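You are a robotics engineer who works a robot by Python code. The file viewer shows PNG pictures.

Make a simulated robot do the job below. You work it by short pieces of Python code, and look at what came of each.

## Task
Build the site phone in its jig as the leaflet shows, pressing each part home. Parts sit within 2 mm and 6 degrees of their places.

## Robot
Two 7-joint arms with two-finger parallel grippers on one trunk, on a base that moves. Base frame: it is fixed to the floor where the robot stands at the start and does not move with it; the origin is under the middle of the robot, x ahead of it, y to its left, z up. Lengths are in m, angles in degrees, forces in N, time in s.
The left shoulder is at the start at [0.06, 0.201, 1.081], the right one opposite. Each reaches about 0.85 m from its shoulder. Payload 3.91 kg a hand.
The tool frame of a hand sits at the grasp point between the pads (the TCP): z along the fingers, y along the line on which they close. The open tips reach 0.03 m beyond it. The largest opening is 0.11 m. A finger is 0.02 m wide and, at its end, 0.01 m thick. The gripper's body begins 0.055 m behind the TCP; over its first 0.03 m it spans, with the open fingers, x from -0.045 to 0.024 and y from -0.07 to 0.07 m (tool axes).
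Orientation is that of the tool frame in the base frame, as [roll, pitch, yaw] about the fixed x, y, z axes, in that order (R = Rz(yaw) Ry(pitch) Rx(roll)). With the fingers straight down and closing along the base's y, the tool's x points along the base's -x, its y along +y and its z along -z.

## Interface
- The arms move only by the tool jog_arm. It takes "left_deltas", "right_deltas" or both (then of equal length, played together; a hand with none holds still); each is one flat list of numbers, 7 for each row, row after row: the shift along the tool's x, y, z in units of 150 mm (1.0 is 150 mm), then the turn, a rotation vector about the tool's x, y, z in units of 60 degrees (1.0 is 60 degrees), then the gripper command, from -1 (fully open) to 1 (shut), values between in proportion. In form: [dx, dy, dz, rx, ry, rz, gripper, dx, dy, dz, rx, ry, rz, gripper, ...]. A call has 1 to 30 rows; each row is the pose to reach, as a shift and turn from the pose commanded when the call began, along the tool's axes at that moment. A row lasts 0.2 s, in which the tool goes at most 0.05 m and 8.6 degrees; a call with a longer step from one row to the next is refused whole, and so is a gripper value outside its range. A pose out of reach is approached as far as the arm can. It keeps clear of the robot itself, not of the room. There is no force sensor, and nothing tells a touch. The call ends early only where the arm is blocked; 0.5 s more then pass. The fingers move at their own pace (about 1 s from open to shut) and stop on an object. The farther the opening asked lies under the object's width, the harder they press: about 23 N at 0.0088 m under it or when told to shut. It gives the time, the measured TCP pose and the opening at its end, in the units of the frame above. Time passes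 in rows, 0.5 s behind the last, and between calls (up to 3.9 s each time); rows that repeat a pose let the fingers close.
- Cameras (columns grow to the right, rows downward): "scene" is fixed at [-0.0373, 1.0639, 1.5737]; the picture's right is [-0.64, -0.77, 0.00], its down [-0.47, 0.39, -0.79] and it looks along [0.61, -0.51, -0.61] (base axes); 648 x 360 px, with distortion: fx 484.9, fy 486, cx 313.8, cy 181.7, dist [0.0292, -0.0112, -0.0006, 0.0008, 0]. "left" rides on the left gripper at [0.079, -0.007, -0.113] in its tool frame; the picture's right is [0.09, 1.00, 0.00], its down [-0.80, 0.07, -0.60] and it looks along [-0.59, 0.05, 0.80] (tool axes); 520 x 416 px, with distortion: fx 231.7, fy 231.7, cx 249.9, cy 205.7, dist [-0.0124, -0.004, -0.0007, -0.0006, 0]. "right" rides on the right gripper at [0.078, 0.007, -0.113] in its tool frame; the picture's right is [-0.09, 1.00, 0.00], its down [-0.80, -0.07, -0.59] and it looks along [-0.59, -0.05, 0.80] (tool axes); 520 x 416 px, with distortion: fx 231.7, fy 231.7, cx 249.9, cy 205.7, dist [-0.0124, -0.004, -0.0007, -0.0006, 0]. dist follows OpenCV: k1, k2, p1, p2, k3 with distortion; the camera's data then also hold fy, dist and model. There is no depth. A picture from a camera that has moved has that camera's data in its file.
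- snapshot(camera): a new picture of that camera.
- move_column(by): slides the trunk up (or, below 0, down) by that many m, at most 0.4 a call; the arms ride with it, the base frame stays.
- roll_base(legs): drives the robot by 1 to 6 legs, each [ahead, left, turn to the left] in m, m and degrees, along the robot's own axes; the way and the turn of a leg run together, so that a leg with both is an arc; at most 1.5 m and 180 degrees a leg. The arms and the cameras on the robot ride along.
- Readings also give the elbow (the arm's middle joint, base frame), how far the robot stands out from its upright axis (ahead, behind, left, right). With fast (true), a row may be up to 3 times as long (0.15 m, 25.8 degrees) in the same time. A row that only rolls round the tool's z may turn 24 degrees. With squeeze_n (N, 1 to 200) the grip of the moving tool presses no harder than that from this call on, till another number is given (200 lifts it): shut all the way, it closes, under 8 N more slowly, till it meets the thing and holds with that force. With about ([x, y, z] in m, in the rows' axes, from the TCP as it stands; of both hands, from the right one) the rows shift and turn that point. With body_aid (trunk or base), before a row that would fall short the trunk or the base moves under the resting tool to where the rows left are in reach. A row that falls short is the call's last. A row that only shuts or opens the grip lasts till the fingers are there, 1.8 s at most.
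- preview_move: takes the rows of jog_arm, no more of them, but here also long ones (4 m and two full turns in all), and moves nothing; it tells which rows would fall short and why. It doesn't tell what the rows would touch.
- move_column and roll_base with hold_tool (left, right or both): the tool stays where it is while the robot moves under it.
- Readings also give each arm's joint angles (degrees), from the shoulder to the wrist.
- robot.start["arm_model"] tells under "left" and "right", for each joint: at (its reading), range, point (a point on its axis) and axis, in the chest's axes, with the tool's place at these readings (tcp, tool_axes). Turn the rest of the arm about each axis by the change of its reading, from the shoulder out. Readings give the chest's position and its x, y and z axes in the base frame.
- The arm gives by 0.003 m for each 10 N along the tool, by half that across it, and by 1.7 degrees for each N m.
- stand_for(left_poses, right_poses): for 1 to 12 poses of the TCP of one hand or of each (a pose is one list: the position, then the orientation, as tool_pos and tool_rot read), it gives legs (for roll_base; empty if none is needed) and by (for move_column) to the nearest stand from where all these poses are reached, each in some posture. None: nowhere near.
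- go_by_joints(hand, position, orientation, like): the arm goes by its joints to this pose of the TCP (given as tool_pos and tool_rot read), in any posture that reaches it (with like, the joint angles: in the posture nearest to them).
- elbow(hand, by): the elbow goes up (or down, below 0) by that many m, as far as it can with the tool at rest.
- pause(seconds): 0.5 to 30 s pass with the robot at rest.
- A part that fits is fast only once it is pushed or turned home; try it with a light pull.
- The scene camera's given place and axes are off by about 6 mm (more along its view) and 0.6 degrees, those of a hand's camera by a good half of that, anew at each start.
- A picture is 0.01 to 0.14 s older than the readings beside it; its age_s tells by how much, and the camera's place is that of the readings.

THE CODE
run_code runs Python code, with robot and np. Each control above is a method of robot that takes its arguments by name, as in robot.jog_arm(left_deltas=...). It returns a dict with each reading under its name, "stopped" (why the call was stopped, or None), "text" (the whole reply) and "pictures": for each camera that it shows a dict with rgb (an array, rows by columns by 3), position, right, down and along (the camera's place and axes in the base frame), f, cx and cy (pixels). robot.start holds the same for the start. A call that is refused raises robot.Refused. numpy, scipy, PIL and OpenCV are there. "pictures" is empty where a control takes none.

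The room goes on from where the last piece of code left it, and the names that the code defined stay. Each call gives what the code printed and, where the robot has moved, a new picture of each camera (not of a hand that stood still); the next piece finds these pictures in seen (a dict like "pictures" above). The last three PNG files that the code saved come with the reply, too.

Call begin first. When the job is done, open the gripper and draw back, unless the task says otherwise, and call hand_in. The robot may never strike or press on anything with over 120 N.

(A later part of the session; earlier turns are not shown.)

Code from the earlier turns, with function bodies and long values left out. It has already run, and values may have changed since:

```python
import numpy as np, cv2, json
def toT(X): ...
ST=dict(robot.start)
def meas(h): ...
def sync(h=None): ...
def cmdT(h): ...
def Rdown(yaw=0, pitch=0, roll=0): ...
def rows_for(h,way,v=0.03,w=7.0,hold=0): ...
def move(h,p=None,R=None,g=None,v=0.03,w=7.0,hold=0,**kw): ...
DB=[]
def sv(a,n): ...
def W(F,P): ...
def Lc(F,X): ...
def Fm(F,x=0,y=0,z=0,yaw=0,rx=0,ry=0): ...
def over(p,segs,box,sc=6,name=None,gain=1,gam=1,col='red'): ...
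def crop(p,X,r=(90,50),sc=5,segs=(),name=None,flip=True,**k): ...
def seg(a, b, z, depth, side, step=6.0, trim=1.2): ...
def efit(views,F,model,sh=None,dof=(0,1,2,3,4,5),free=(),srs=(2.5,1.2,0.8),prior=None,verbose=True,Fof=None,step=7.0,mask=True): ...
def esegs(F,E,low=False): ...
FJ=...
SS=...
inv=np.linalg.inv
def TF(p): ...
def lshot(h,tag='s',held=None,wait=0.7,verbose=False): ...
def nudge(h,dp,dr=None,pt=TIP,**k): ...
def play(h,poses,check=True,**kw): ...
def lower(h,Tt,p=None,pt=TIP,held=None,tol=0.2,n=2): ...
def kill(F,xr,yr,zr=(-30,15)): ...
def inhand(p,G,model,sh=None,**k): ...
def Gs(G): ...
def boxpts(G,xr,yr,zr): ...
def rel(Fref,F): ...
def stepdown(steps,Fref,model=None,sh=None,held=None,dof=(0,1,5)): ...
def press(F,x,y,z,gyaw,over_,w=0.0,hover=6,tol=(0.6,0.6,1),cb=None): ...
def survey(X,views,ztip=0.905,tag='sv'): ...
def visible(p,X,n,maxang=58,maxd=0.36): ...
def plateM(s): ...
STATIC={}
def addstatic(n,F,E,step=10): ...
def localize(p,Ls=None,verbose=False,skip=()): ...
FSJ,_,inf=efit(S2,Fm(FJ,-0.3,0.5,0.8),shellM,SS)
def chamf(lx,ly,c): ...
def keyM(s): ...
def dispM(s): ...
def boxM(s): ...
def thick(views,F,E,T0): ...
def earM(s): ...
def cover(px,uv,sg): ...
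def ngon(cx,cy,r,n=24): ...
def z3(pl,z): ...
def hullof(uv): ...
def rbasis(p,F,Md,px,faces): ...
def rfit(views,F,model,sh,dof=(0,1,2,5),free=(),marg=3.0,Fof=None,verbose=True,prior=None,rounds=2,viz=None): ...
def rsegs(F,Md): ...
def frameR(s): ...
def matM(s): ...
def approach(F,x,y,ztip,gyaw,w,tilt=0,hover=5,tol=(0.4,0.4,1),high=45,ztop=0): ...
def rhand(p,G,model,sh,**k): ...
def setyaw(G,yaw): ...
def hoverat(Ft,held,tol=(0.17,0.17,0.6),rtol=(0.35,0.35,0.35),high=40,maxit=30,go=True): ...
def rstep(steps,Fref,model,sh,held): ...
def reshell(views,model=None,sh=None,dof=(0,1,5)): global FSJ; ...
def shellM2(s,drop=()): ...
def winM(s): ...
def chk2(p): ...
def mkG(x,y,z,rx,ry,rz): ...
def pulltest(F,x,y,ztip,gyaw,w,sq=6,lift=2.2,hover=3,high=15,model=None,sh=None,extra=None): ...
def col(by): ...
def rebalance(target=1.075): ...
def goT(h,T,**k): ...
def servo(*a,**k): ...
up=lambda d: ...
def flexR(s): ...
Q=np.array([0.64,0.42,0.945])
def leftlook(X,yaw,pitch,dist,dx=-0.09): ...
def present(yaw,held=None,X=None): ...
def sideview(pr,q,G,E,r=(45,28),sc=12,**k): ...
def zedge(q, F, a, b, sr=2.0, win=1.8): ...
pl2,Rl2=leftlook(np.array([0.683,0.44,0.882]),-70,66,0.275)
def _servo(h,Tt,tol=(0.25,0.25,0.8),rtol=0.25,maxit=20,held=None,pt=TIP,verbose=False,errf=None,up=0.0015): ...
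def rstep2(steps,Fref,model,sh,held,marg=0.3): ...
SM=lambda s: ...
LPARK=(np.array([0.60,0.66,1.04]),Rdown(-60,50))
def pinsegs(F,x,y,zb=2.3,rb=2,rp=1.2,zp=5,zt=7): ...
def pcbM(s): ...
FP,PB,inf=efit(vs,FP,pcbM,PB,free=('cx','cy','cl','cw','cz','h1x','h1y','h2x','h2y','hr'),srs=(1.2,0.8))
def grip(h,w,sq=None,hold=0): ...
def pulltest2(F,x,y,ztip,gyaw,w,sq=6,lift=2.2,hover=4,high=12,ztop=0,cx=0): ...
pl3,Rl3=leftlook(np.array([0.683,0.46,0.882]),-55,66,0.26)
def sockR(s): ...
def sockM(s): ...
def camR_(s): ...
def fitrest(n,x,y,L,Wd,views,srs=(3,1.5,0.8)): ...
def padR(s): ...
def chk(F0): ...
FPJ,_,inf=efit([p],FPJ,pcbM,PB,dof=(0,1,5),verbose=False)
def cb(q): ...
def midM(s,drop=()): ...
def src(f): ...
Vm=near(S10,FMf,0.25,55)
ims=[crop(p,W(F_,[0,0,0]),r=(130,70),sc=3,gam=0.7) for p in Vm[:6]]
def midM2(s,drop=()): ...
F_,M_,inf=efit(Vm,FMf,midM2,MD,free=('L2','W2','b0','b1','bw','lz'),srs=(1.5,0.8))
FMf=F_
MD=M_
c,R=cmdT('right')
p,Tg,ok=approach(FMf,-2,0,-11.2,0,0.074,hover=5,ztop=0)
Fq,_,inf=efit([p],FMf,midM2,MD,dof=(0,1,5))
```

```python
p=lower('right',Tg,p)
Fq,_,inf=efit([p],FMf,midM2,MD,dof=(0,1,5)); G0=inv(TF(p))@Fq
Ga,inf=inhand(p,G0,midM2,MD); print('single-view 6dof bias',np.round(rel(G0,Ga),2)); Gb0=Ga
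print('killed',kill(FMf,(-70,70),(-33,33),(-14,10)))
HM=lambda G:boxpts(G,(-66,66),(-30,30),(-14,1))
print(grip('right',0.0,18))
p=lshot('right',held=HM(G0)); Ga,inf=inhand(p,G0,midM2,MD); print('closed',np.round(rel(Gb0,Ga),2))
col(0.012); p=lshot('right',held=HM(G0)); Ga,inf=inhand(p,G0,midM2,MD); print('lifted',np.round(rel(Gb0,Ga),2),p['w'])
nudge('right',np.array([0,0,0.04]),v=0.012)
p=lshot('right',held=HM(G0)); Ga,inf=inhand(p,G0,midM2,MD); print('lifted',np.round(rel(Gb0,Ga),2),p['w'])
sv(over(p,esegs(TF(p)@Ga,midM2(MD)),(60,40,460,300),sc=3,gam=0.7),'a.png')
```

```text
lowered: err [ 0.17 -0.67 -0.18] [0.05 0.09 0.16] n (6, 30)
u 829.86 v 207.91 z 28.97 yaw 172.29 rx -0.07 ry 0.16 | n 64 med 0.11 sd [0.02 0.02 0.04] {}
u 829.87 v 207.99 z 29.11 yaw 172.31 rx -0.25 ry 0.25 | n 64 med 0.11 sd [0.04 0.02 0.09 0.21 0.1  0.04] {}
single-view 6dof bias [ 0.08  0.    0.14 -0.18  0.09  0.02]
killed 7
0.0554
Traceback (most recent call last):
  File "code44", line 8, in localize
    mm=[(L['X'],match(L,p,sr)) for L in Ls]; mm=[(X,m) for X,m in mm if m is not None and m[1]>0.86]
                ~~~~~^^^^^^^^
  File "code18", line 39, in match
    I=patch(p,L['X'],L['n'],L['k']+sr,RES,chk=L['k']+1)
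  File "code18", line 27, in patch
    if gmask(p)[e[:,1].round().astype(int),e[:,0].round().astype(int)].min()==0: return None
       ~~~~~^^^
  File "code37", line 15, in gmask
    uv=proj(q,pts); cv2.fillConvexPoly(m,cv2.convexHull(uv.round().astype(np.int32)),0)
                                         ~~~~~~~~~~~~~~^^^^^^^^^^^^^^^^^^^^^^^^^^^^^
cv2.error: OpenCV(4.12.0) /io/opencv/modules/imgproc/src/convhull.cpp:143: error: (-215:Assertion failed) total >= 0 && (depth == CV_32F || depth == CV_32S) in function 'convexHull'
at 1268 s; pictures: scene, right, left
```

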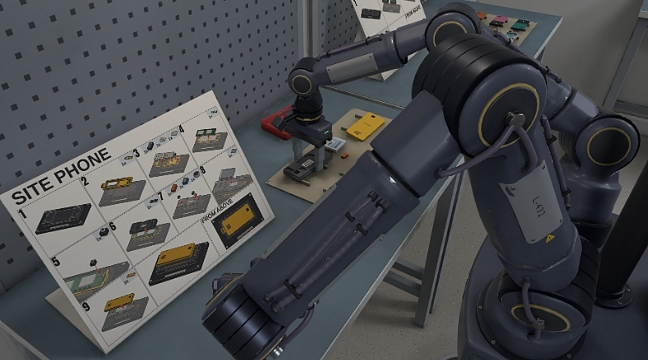

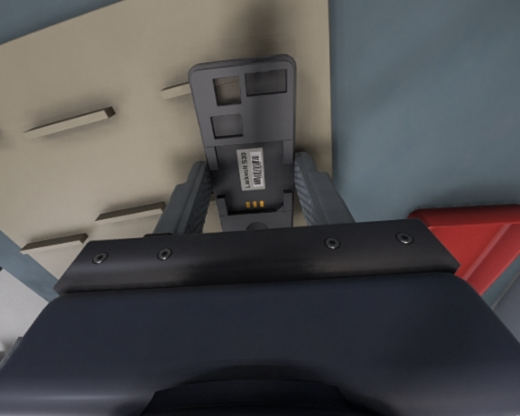

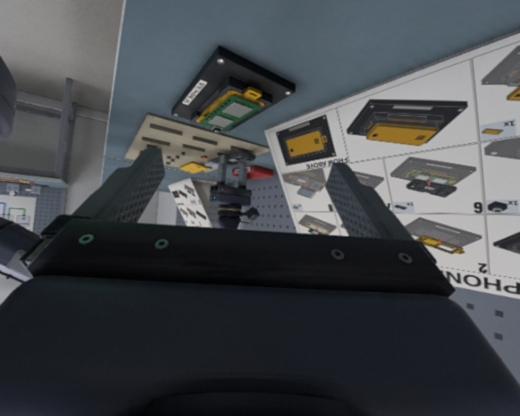

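```python
HM=lambda G:[boxpts(G,(-66,66),(-30,30),(-14,1))]
p=lshot('right',held=HM(G0)); Ga,inf=inhand(p,G0,midM2,MD); print('closed',np.round(rel(Gb0,Ga),2))
col(0.012); p=lshot('right',held=HM(G0)); Ga,inf=inhand(p,G0,midM2,MD); print('lifted',np.round(rel(Gb0,Ga),2),p['w'])
nudge('right',np.array([0,0,0.04]),v=0.012)
p=lshot('right',held=HM(G0)); Ga,inf=inhand(p,G0,midM2,MD); print('lifted',np.round(rel(Gb0,Ga),2),p['w'])
sv(over(p,esegs(TF(p)@Ga,midM2(MD)),(60,40,460,300),sc=3,gam=0.7),'a.png')
print(np.round(Q,3),np.round(pl2,3),np.round(pl3,3),np.round(LPARK[0],3))
```

```text
u 829.88 v 207.54 z 29.40 yaw 172.04 rx -0.14 ry 0.40 | n 64 med 0.12 sd [0.04 0.02 0.09 0.22 0.11 0.04] {}
closed [-0.24  0.16  0.47 -0.12 -0.07 -0.29]
u 829.55 v 207.69 z 41.24 yaw 172.10 rx -0.36 ry 0.41 | n 60 med 0.09 sd [0.04 0.03 0.09 0.21 0.1  0.04] {}
lifted [-0.21  0.16  0.53 -0.35 -0.02 -0.19] 0.0554
u 830.76 v 207.74 z 82.63 yaw 172.07 rx -0.29 ry 0.41 | n 60 med 0.09 sd [0.04 0.02 0.09 0.2  0.11 0.04] {}
lifted [-0.21  0.16  0.51 -0.26 -0.02 -0.22] 0.0554
[0.64  0.42  0.945] [0.643 0.563 0.992] [0.621 0.557 0.987] [0.6  0.66 1.04]
at 1272 s; pictures: scene, right, left, a.png
```

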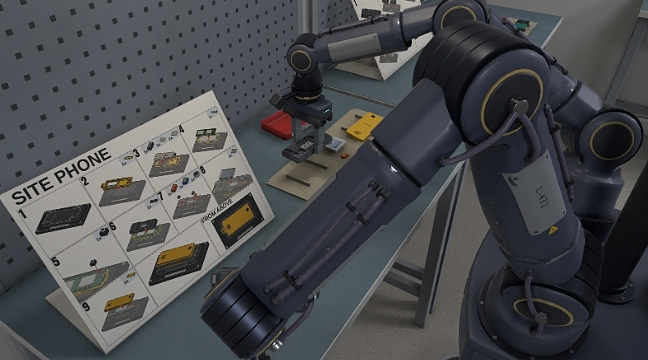

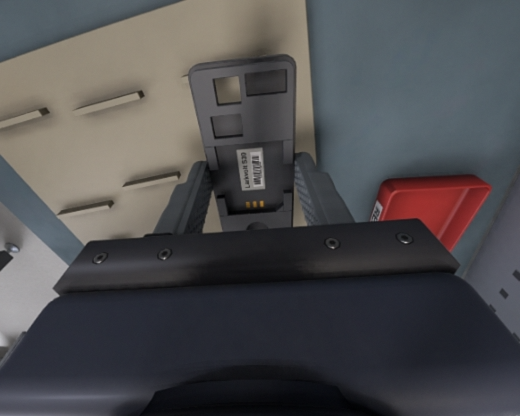

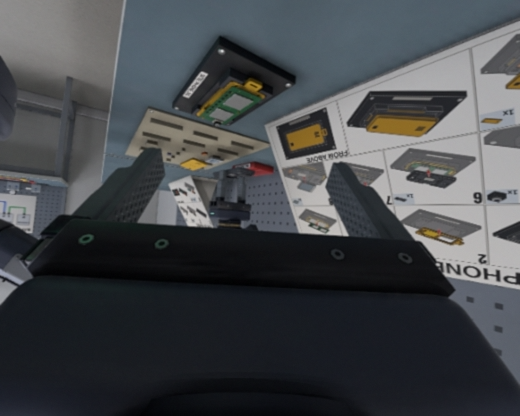

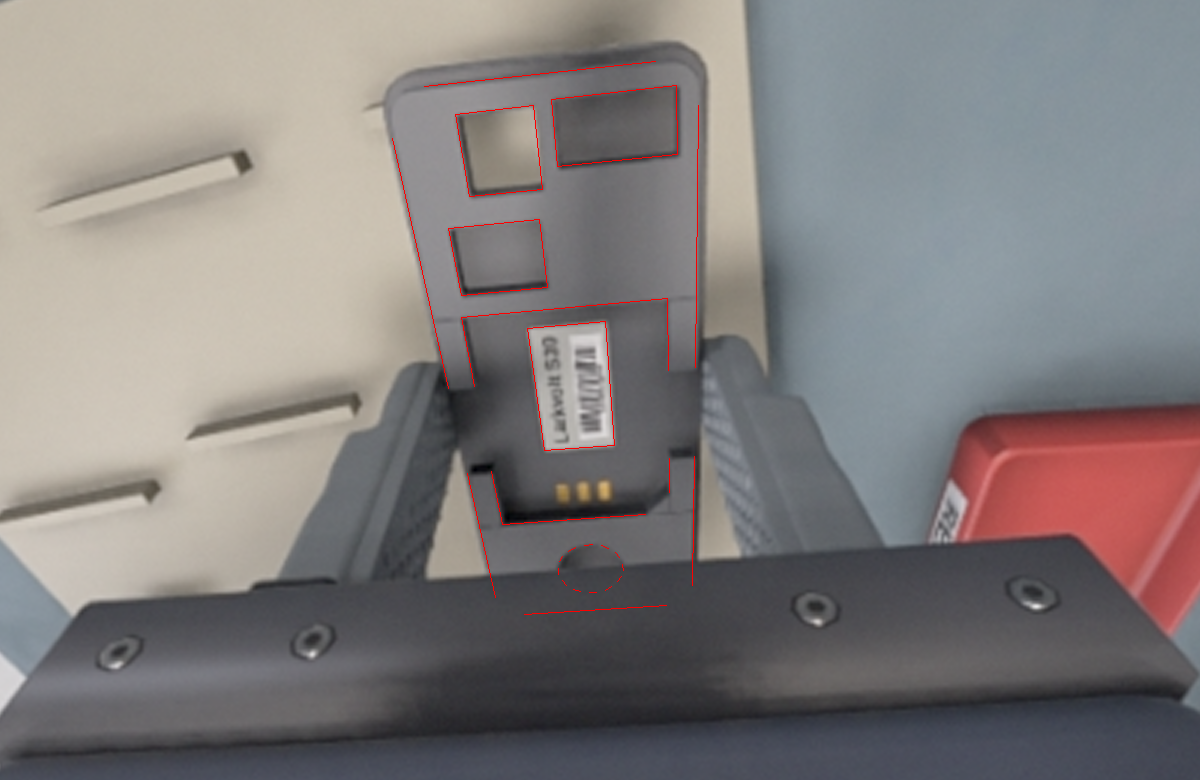

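```python
G=G0@inv(Gb0)@Ga; Gref=Ga.copy(); held=HM(G); print(Gs(G))
c,R=cmdT('right'); move('right',[0.79,0.23,0.99],R,v=0.02)
move('right',[0.72,0.30,0.99],Rdown(0),v=0.02,w=6)
move('right',[0.69,0.38,0.98],Rdown(89),v=0.02,w=6)
print(ST['right_joint angles'],ST['chest position'])
rebalance()
Ft=Fm(FSJ,0,0,13+35); goT('right',Ft@inv(G),v=0.015)
move('left',pl3,Rl3,v=0.025)
p=lshot('right',held=held); q=lshot('left')
Ga,inf=inhand(p,G,midM2,MD); print('slip',np.round(rel(Gref,Ga),2),p['w'],p['nlm'],q['nlm'])
Fq,_,inf=efit([q],TF(p)@G,midM2,MD,dof=(0,1,2,4,5)); print(np.round(rel(TF(p)@G,Fq),2))
sv(np.vstack([crop(q,W(FSJ,[0,0,22]),r=(130,90),sc=5,gam=0.6,flip=False)]),'a.png')
```

```text
in tool: [ 0.99  0.05 18.47] rot [-0.16  0.05 -0.03]
[-24.5, 59.9, 24.6, 69.1, -38.1, 72.8, -31.4] [0.1105, 0.3307, 1.077]
u 681.92 v 449.29 z 74.83 yaw -0.89 rx 0.75 ry -0.55 | n 58 med 0.13 sd [0.04 0.02 0.08 0.21 0.1  0.04] {}
slip [ 0.37 -0.16  0.71  0.75 -0.5  -0.12] 0.0554 (16, 21) (5, 49)
u 682.91 v 450.86 z 74.48 yaw 0.94 rx 0.17 ry -0.27 | n 53 med 0.26 sd [1.15 0.87 0.24 0.08 0.35] {}
[-1.14  0.8   0.5   0.   -0.13  1.72]
at 1285 s; pictures: scene, right, left, a.png
```

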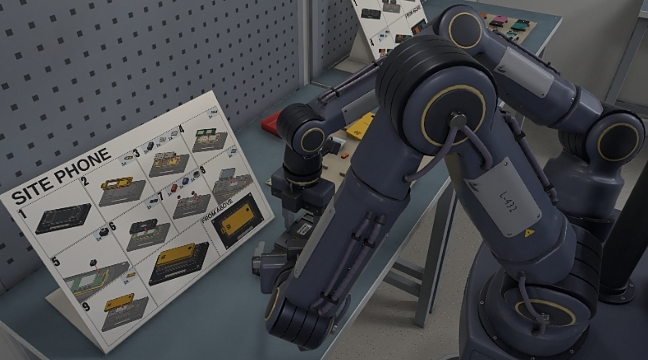

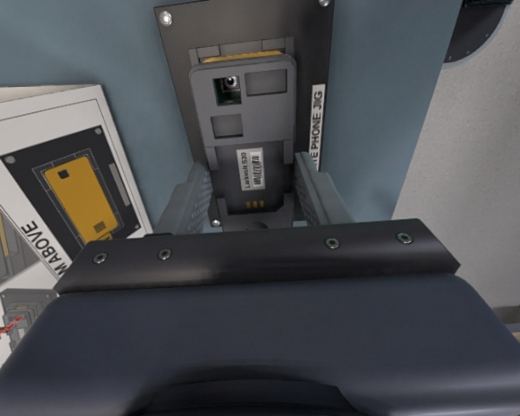

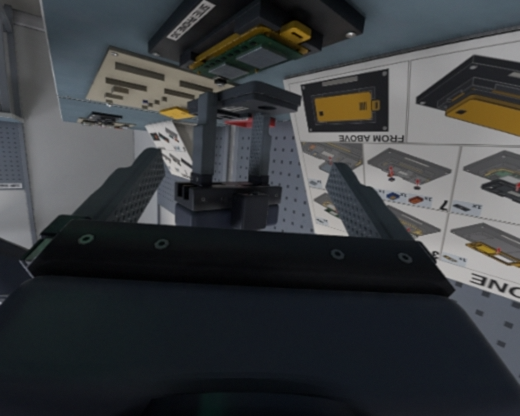

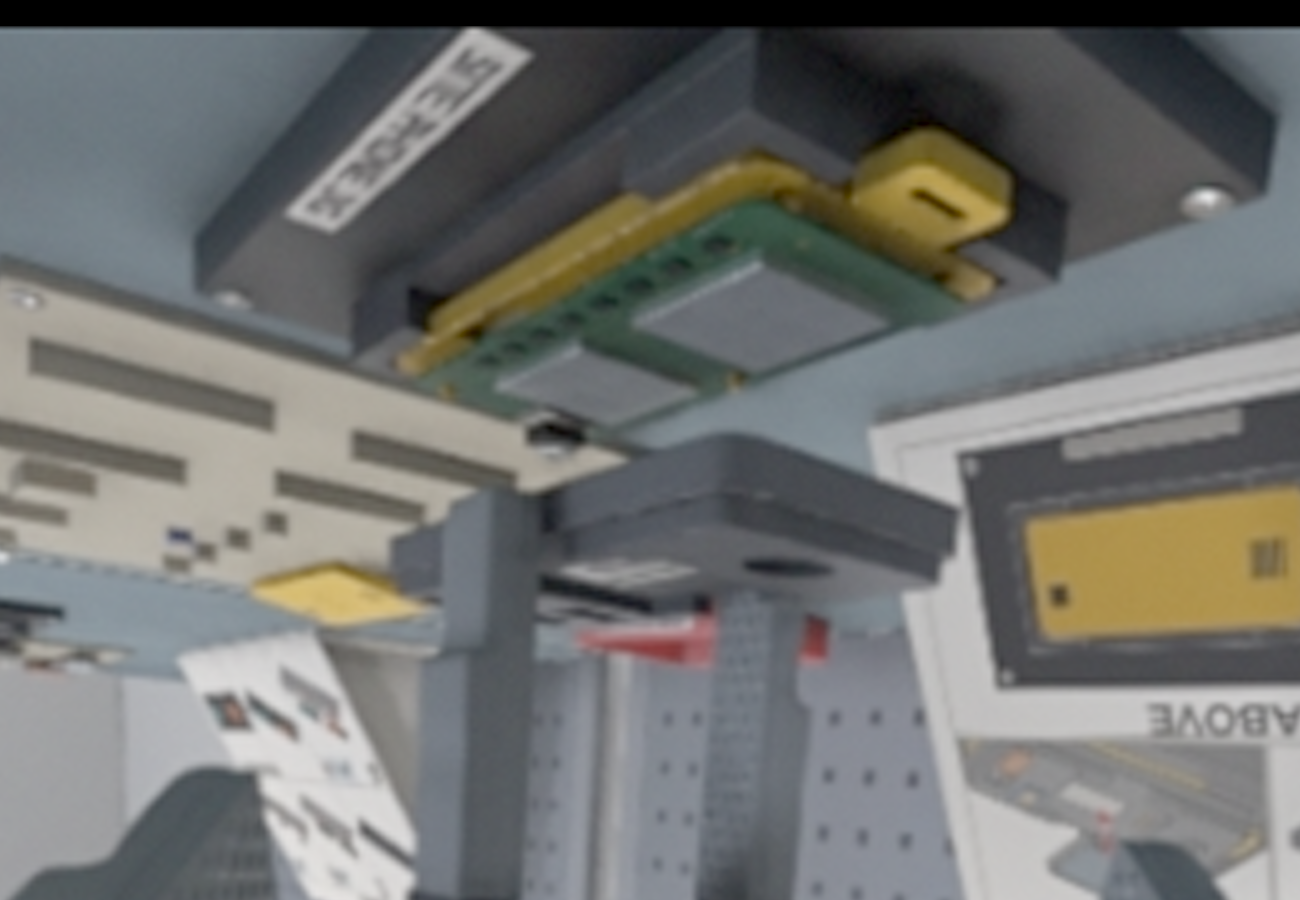

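```python
def midI(s): 
    E=midM(s)[4:]; return [e for e in E]
pl_=[x for x in DB[-8:] if x['cam']=='right']
for x in pl_:
    Ga,inf=inhand(x,G,midI,MD,verbose=False); Gb,inf2=inhand(x,G,midM2,MD,verbose=False)
    print(x['id'],np.round(rel(G,Ga),2),inf['n'],round(inf['med'],2),'|',np.round(rel(G,Gb),2))
a=pl_[-2]['rgb'][50:235,180:310]; b=pl_[-1]['rgb'][50:235,180:310]
sv(cv2.resize(255*(np.hstack([a,b])/255.)**0.7,None,fx=5,fy=5,interpolation=cv2.INTER_CUBIC),'a.png')
```

```text
614 [ 1.59  0.12  4.23  0.07 -5.74 -0.94] 20 0.13 | [-0.46 -0.59 -1.86  8.8  -0.4   0.21]
615 [ 0.42 -0.19 -0.07  0.2  -0.15  0.15] 50 0.08 | [ 0.29 -0.16 -0.36  0.13  0.1   0.23]
616 [ 0.22 -0.05  0.46  0.12 -0.26 -0.17] 50 0.1 | [ 0.07 -0.    0.13 -0.02  0.05 -0.06]
617 [ 0.22 -0.04  0.49  0.03 -0.3  -0.15] 50 0.09 | [ 0.04 -0.    0.09 -0.04  0.04 -0.05]
618 [ 0.19 -0.03  0.4  -0.18 -0.15 -0.04] 49 0.08 | [ 0.08 -0.    0.15 -0.27  0.09  0.05]
619 [ 0.18 -0.02  0.35 -0.15 -0.09 -0.02] 49 0.05 | [ 0.06  0.    0.1  -0.19  0.11  0.03]
620 [ 0.5  -0.15  0.96  0.59 -0.52 -0.12] 46 0.11 | [ 0.45 -0.16  0.85  0.57 -0.41 -0.1 ]
at 1285 s; pictures: a.png
```

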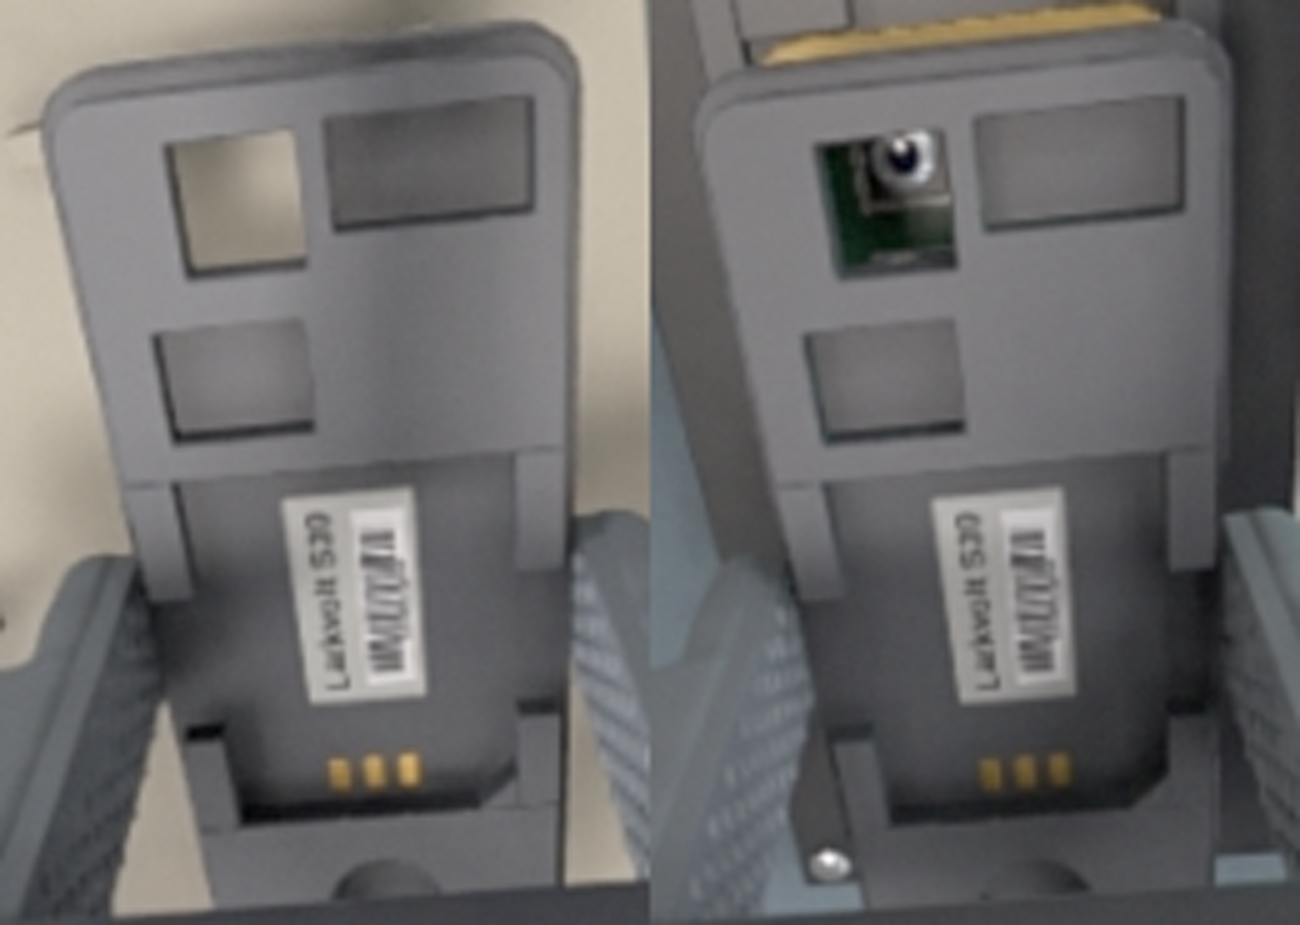

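```python
for x in pl_[2:]:
    Ga,inf=inhand(x,G,midM2,MD,dof=(0,1,5),verbose=False); print(x['id'],np.round(rel(G,Ga),2))
print('left tips',[np.round(pl3+Rl3@np.array([0,s_*0.065,0.03]),3) for s_ in(-1,1)])
VV=[q]
for dx,dy in((15,-62),(25,55)):
    goT('right',Fm(FSJ,dx,dy,13+45)@inv(G),v=0.015); VV.append(lshot('right',held=held))
    VV.append(lshot('left',wait=0))
print([x['nlm'] for x in VV]); print(np.round(rel(FJ,FSJ),2))
Vr=[x for x in VV if x['cam']=='right']
reshell(Vr,SM); 
Fp,_,inf=efit(Vr,FPJ,pcbM,PB,dof=(0,1,5),srs=(2,0.8),mask='held'); print('pcb',np.round(rel(FJ,Fp),2),np.round(rel(FSJ,Fp),2))
sv(np.hstack([over(x,esegs(FSJ,SM(SS))+esegs(Fp,pcbM(PB)),(110,0,400,240),sc=3,gam=0.7) for x in Vr]),'a.png')
```

```text
616 [ 0.01  0.   -0.    0.    0.   -0.04]
617 [ 0.    0.    0.   -0.    0.   -0.05]
618 [ 0.02 -0.01  0.   -0.    0.    0.03]
619 [ 0.01 -0.   -0.   -0.    0.    0.01]
620 [-0.02 -0.02  0.    0.    0.    0.04]
left tips [array([0.583, 0.497, 0.975]), array([0.69 , 0.571, 0.975])]
resync [1.1 4.5 1. ]
[(5, 49), (6, 12), (4, 50), (22, 29), (5, 50)]
[-0.36  0.52  0.75  0.04  0.02 -0.06]
shell in jig [ 0.02 -0.13  0.75  0.04  0.02 -0.22] n 37 med 0.17
u 683.18 v 450.01 z 28.71 yaw -0.63 rx 0.12 ry 0.04 | n 55 med 0.16 sd [0.03 0.04 0.08] {}
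pcb [-0.24  0.15  4.26  0.12  0.04 -0.14] [-0.26  0.28  3.51  0.09  0.02  0.08]
at 1290 s; pictures: scene, right, a.png
```

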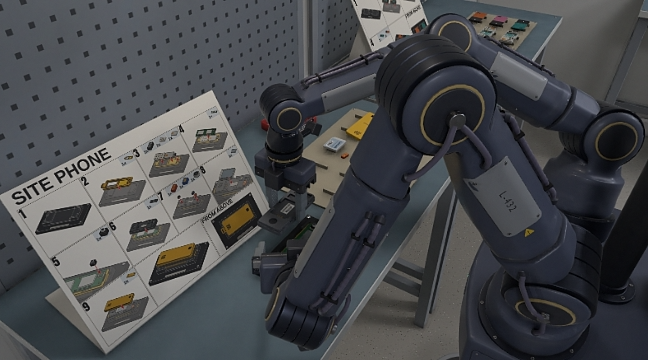

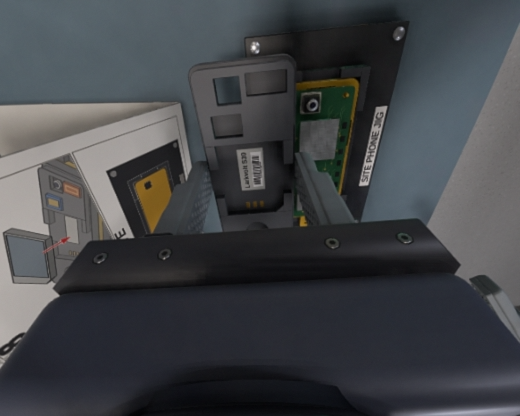

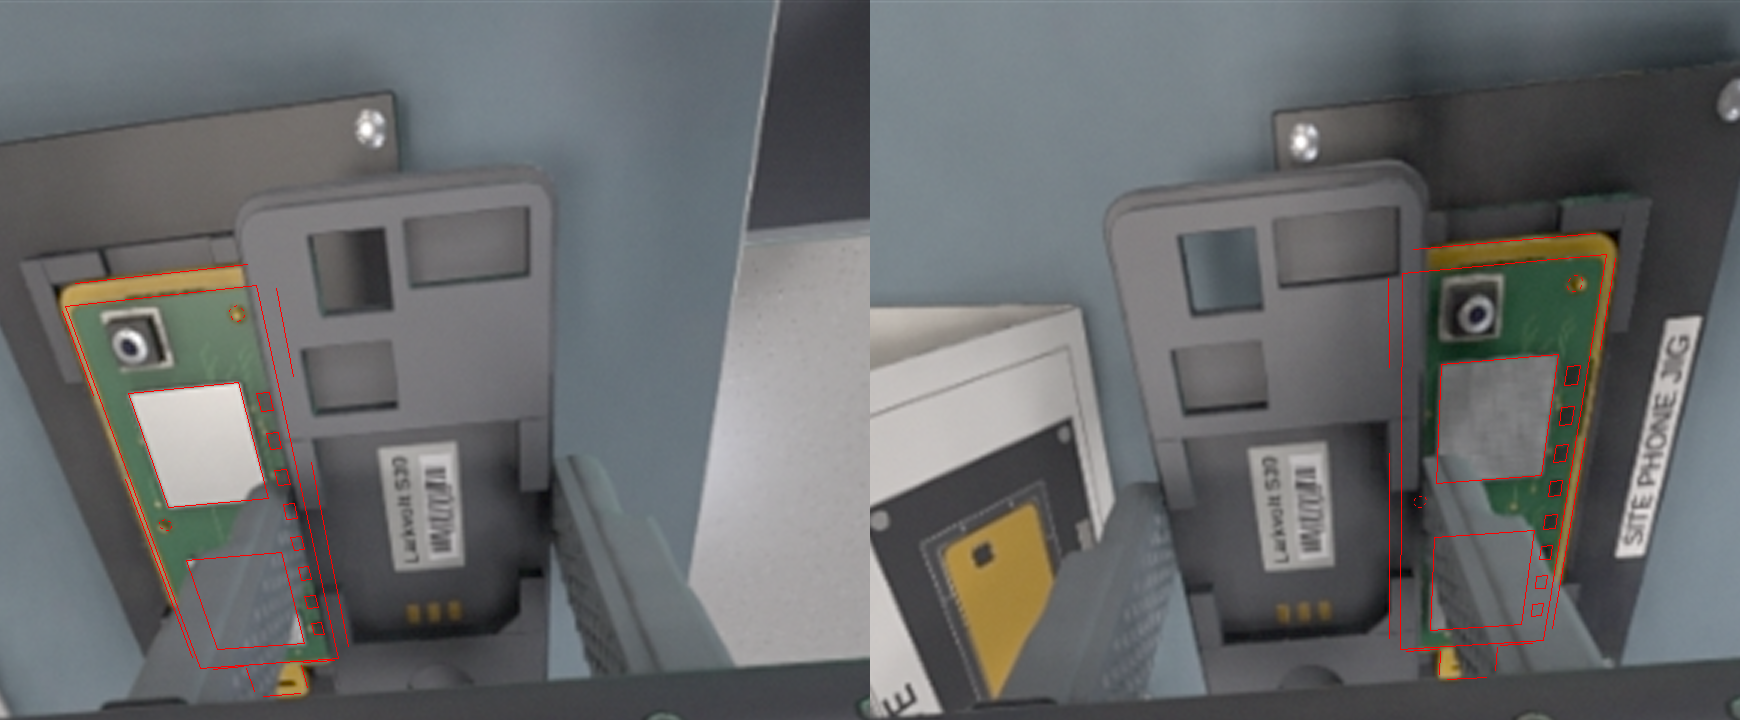

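```python
move('left',LPARK[0],LPARK[1],v=0.025); sync()
V6=[Vr[1]]
for dx,dy,yw in((-25,-66,0),(-30,60,0),(0,15,-75),(45,15,-85)):
    goT('right',Fm(FSJ,dx,dy,13+40,yaw=yw)@inv(G),v=0.015); V6.append(lshot('right',held=held))
reshell(V6,SM); print([x['nlm'] for x in V6])
for x in V6:
    Fa,_,i1=efit([x],FSJ,SM,SS,dof=(0,1,5),srs=(1.5,0.8),mask='held',verbose=False); Fb,_,i2=efit([x],FPJ,pcbM,PB,dof=(0,1,5),srs=(1.5,0.8),verbose=False)
    print(np.round(rel(FJ,Fa)[[0,1,5]],2),i1['n'],np.round(rel(FJ,Fb)[[0,1,5]],2),i2['n'])
Fp,_,inf=efit(V6,FPJ,pcbM,PB,dof=(0,1,5),srs=(2,0.8)); print('pcb',np.round(rel(FJ,Fp),2),np.round(rel(FSJ,Fp),2))
sv(np.vstack([np.hstack([over(x,esegs(FSJ,SM(SS)),(90,0,420,240),sc=2,gam=0.7) for x in V6[i:i+2]]) for i in(1,3)]),'a.png')
```

```text
shell in jig [-0.11 -0.03  0.75  0.04  0.02 -0.2 ] n 105 med 0.20
[(22, 29), (2, 11), (24, 25), (13, 62), (15, 76)]
[-0.28 -0.23 -0.1 ] 11 [-0.21  0.28 -0.26] 46
[-0.05  0.36 -0.48] 21 [-0.12  0.15 -0.15] 93
[-0.36 -0.15 -0.09] 13 [-0.23  0.25 -0.13] 85
[-0.15 -0.19 -0.21] 15 [-0.35  0.2   0.05] 50
[-0.22 -0.01 -0.22] 21 [-0.25  0.08 -0.01] 80
u 683.17 v 450.01 z 28.71 yaw -0.54 rx 0.12 ry 0.04 | n 351 med 0.18 sd [0.01 0.01 0.02] {}
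pcb [-0.24  0.14  4.26  0.12  0.04 -0.04] [-0.13  0.18  3.51  0.09  0.02  0.16]
at 1303 s; pictures: scene, right, left, a.png
```

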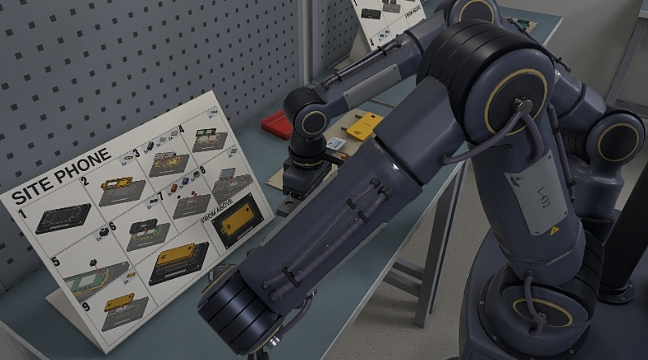

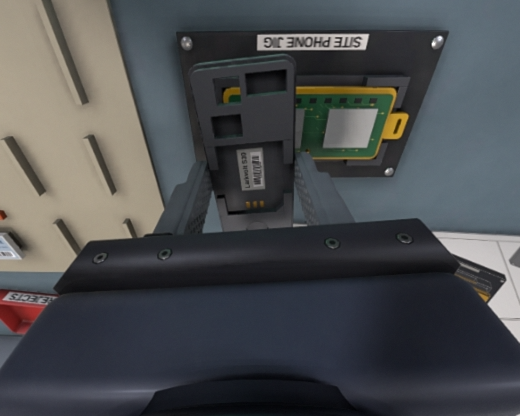

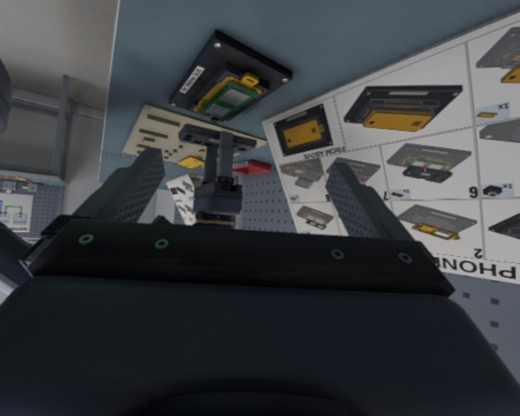

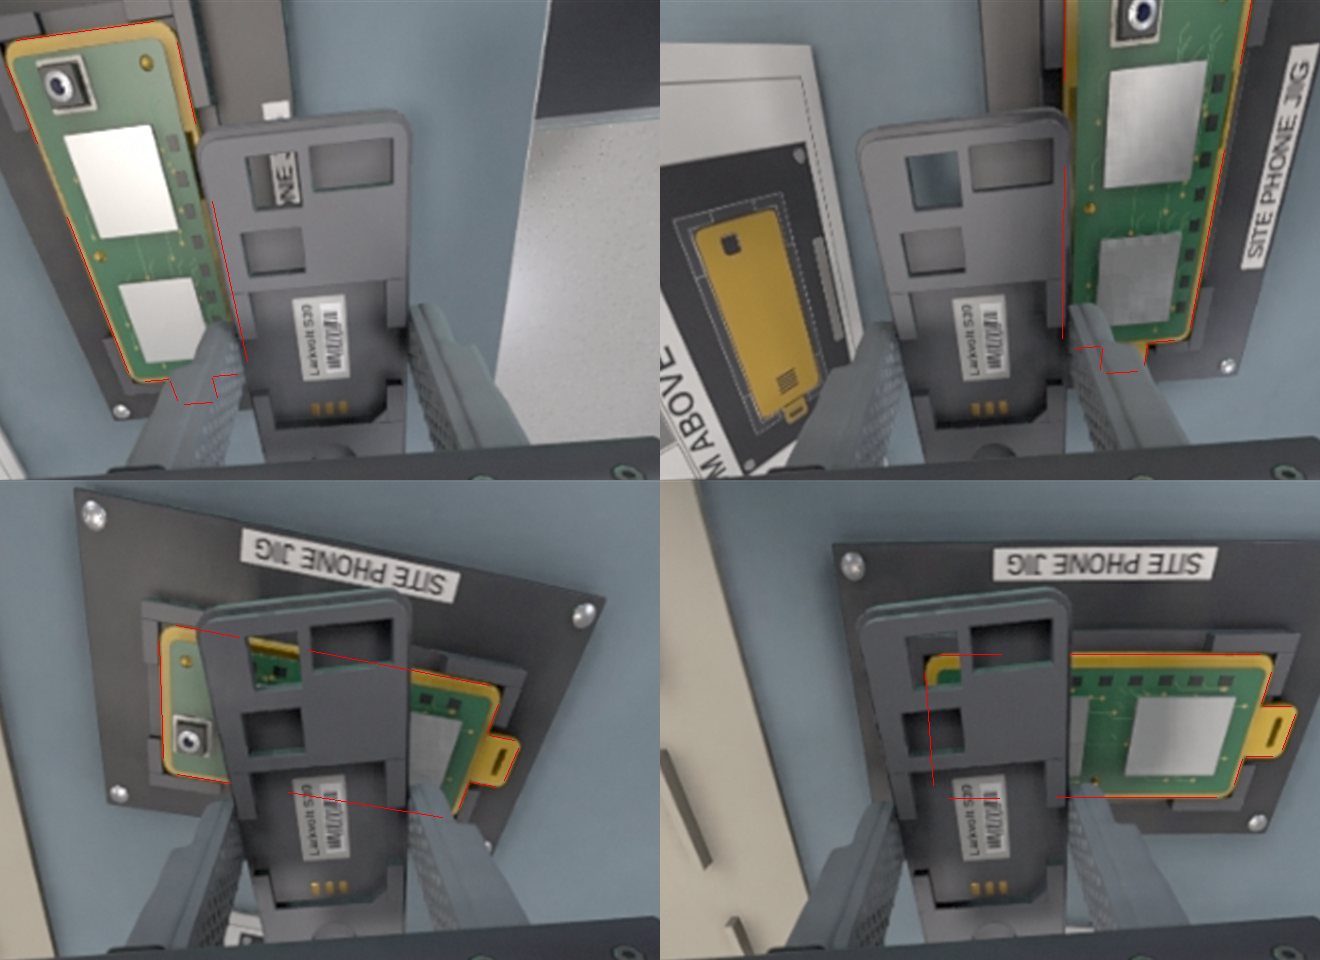

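```python
FPJ=Fp
Fgoal=Fm(FJ,-0.2,0.06,0.75+13,yaw=-0.1)
STATIC.pop('shell',None)
goT('right',Fm(Fgoal,z=40)@inv(G),v=0.015); rebalance()
move('left',pl3,Rl3,v=0.025); sync()
p,ok=hoverat(Fm(Fgoal,z=7),held,tol=(0.2,0.2,0.9),rtol=(0.3,0.3,0.2),high=20,maxit=45)
print(np.round(rel(Fgoal,TF(p)@G),2))
Ga,inf=inhand(p,G,midM2,MD,dof=(0,1,5),verbose=False); print('slip',np.round(rel(G,Ga),2))
q=lshot('left',wait=0)
sv(np.vstack([crop(q,W(FSJ,[0,0,10]),r=(120,55),sc=5,gam=0.6),over(p,esegs(FSJ,SM(SS)),(130,30,370,170),sc=5,gam=0.7)]),'a.png')
```

```text
servo True its 1 n (16, 20) med 0.10 first [ 1.66 -1.75  1.57 -0.14 -0.07  0.08] last [-0.51  0.49 -0.13 -0.16 -0.03  0.1 ] sd 
servo True its 30 n (16, 20) med 0.10 first [-0.65 -0.17 -1.31 -0.16 -0.02  0.1 ] last [-0.06  0.07 -0.19 -0.16 -0.03  0.11] sd [0.53 0.37 0.46 0.02 0.01 0.01]
[ 0.07  0.06  7.19 -0.03  0.16 -0.11]
slip [ 0.   -0.04  0.   -0.    0.   -0.1 ]
at 1355 s; pictures: scene, right, left, a.png
```

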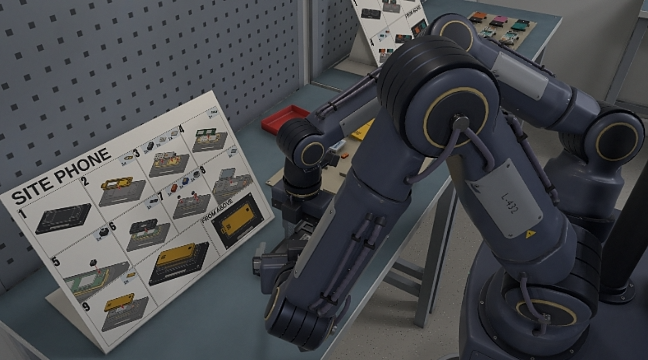

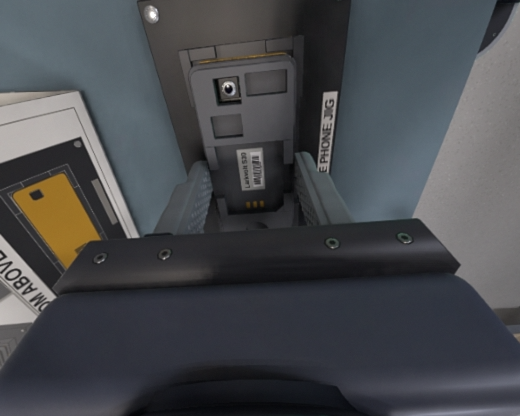

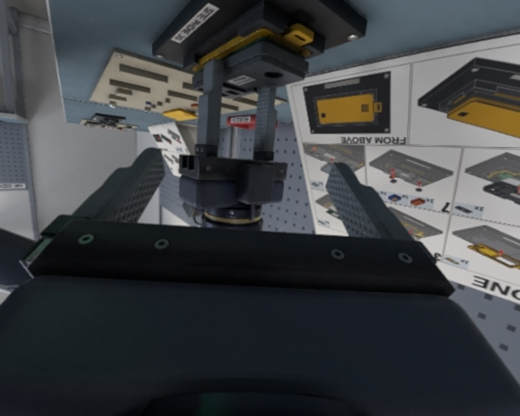

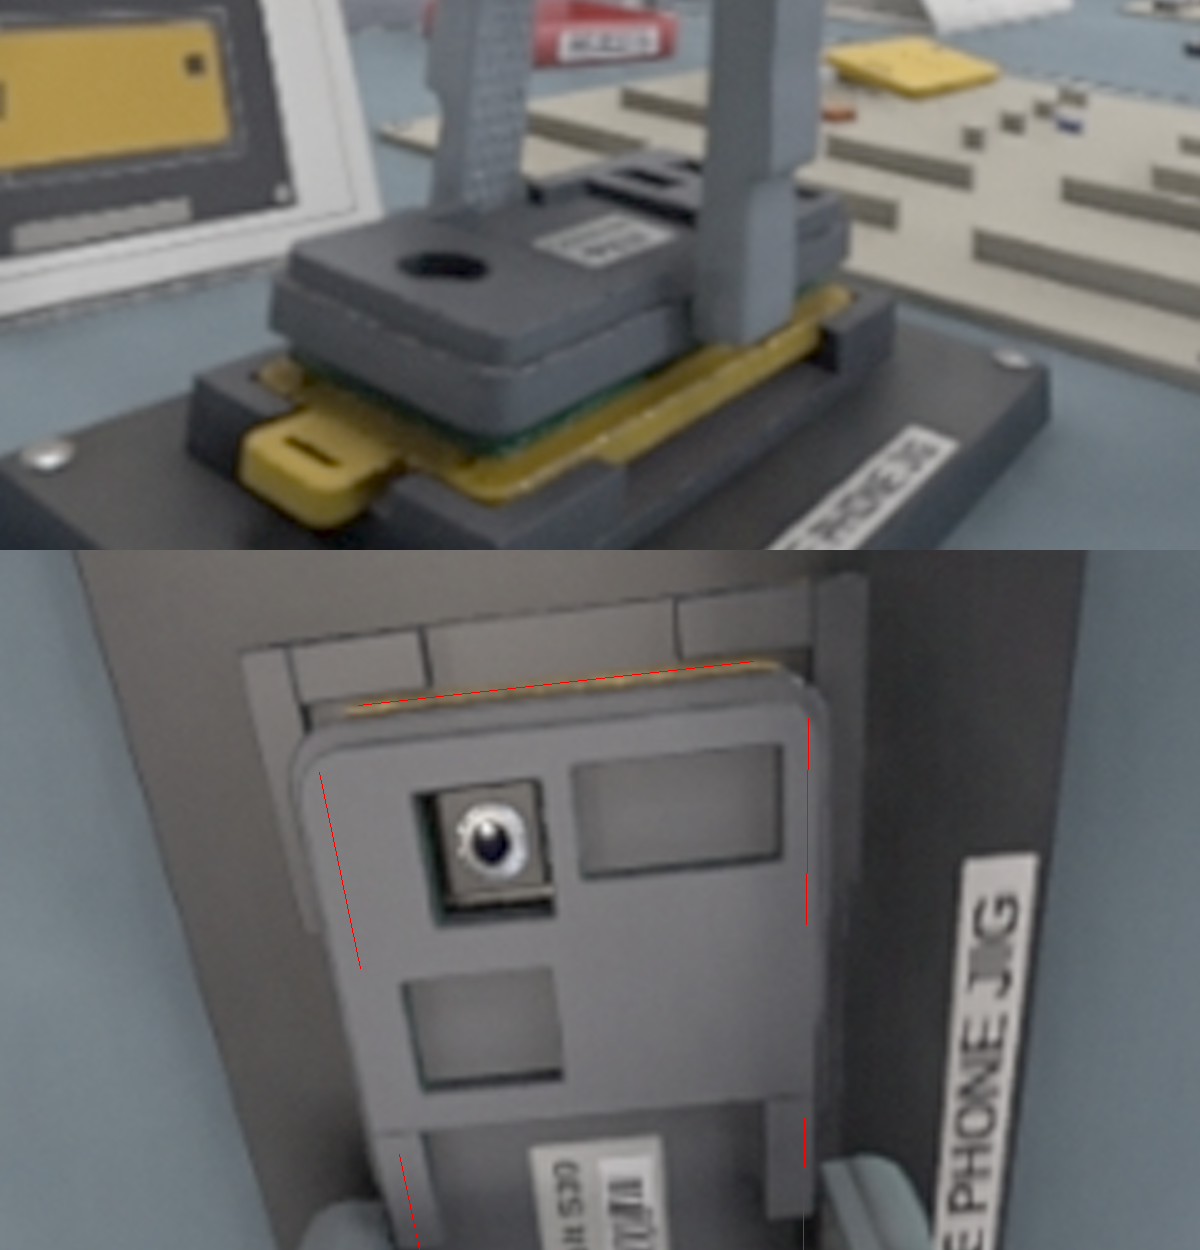

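```python
ims=[]
for s_ in (3.0,2.2,1.5,1.0):
    p=stepdown([s_],Fgoal,midM2,MD,held=held); q=lshot('left',wait=0)
    ims.append(crop(q,W(FSJ,[0,0,6]),r=(100,42),sc=4,gam=0.6))
sv(np.vstack([np.hstack(ims[:2]),np.hstack(ims[2:])]),'a.png')
```

```text
down 3.0 [ 0.31  0.04  3.78 -0.03  0.16 -0.11] n (14, 20) w 0.0554  slip [-0.03 -0.02 -0.16] med 0.14 n 65
down 2.2 [-0.07  0.21  1.88 -0.07  0.15 -0.09] n (14, 20) w 0.0554  slip [-0.03 -0.   -0.19] med 0.14 n 65
down 1.5 [ 0.18 -0.24  0.09  0.02  0.16 -0.12] n (15, 20) w 0.0554  slip [-0.05  0.01 -0.2 ] med 0.14 n 64
down 1.0 [-0.25 -0.08 -0.52 -0.02  0.3  -0.1 ] n (14, 19) w 0.0554  slip [-0.05  0.02 -0.18] med 0.17 n 66
at 1361 s; pictures: scene, right, left, a.png
```

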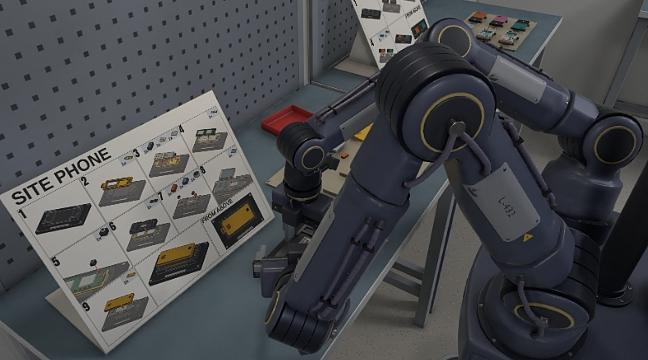

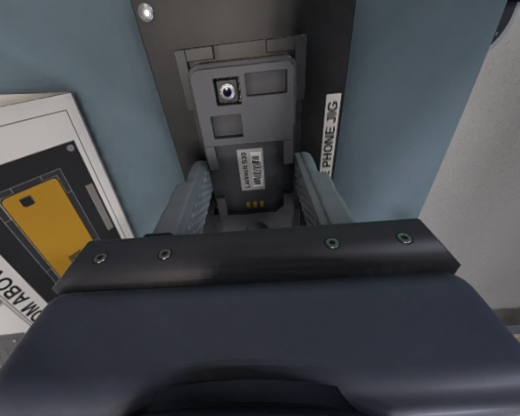

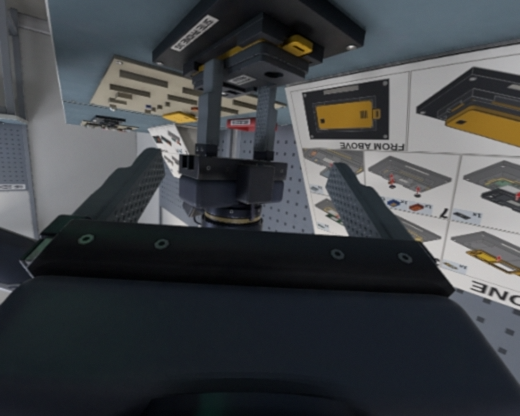

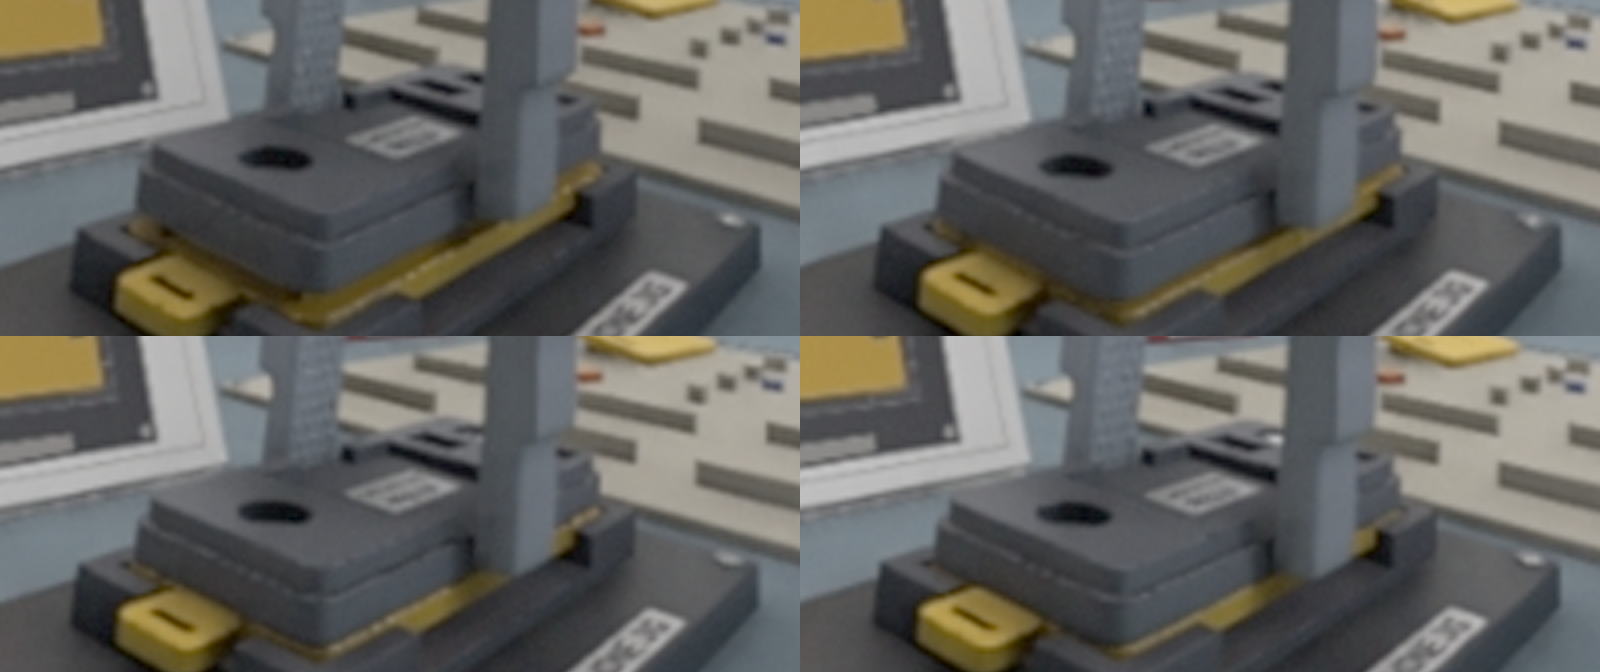

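```python
ims=[]
for s_ in (1.2,1.5):
    p=stepdown([s_],Fgoal,midM2,MD,held=held); q=lshot('left',wait=0)
    Ga,inf=inhand(p,G,midM2,MD,verbose=False); print('  6dof slip',np.round(rel(G,Ga),2))
    ims.append(crop(q,W(FSJ,[-20,0,6]),r=(80,42),sc=5,gam=0.6))
sv(np.hstack(ims[:2]),'a.png')
```

```text
down 1.2 [-0.11  0.34 -0.54 -0.08  0.28 -0.07] n (14, 19) w 0.0554  slip [-0.06  0.01 -0.22] med 0.17 n 63
  6dof slip [-0.01 -0.06  0.04  0.75 -0.41 -0.34]
down 1.5 [-0.05  0.25 -0.59  0.    0.29 -0.11] n (15, 19) w 0.0554  slip [-0.05  0.01 -0.22] med 0.14 n 65
  6dof slip [-0.01 -0.04  0.04  0.68 -0.39 -0.32]
at 1363 s; pictures: scene, left, a.png
```

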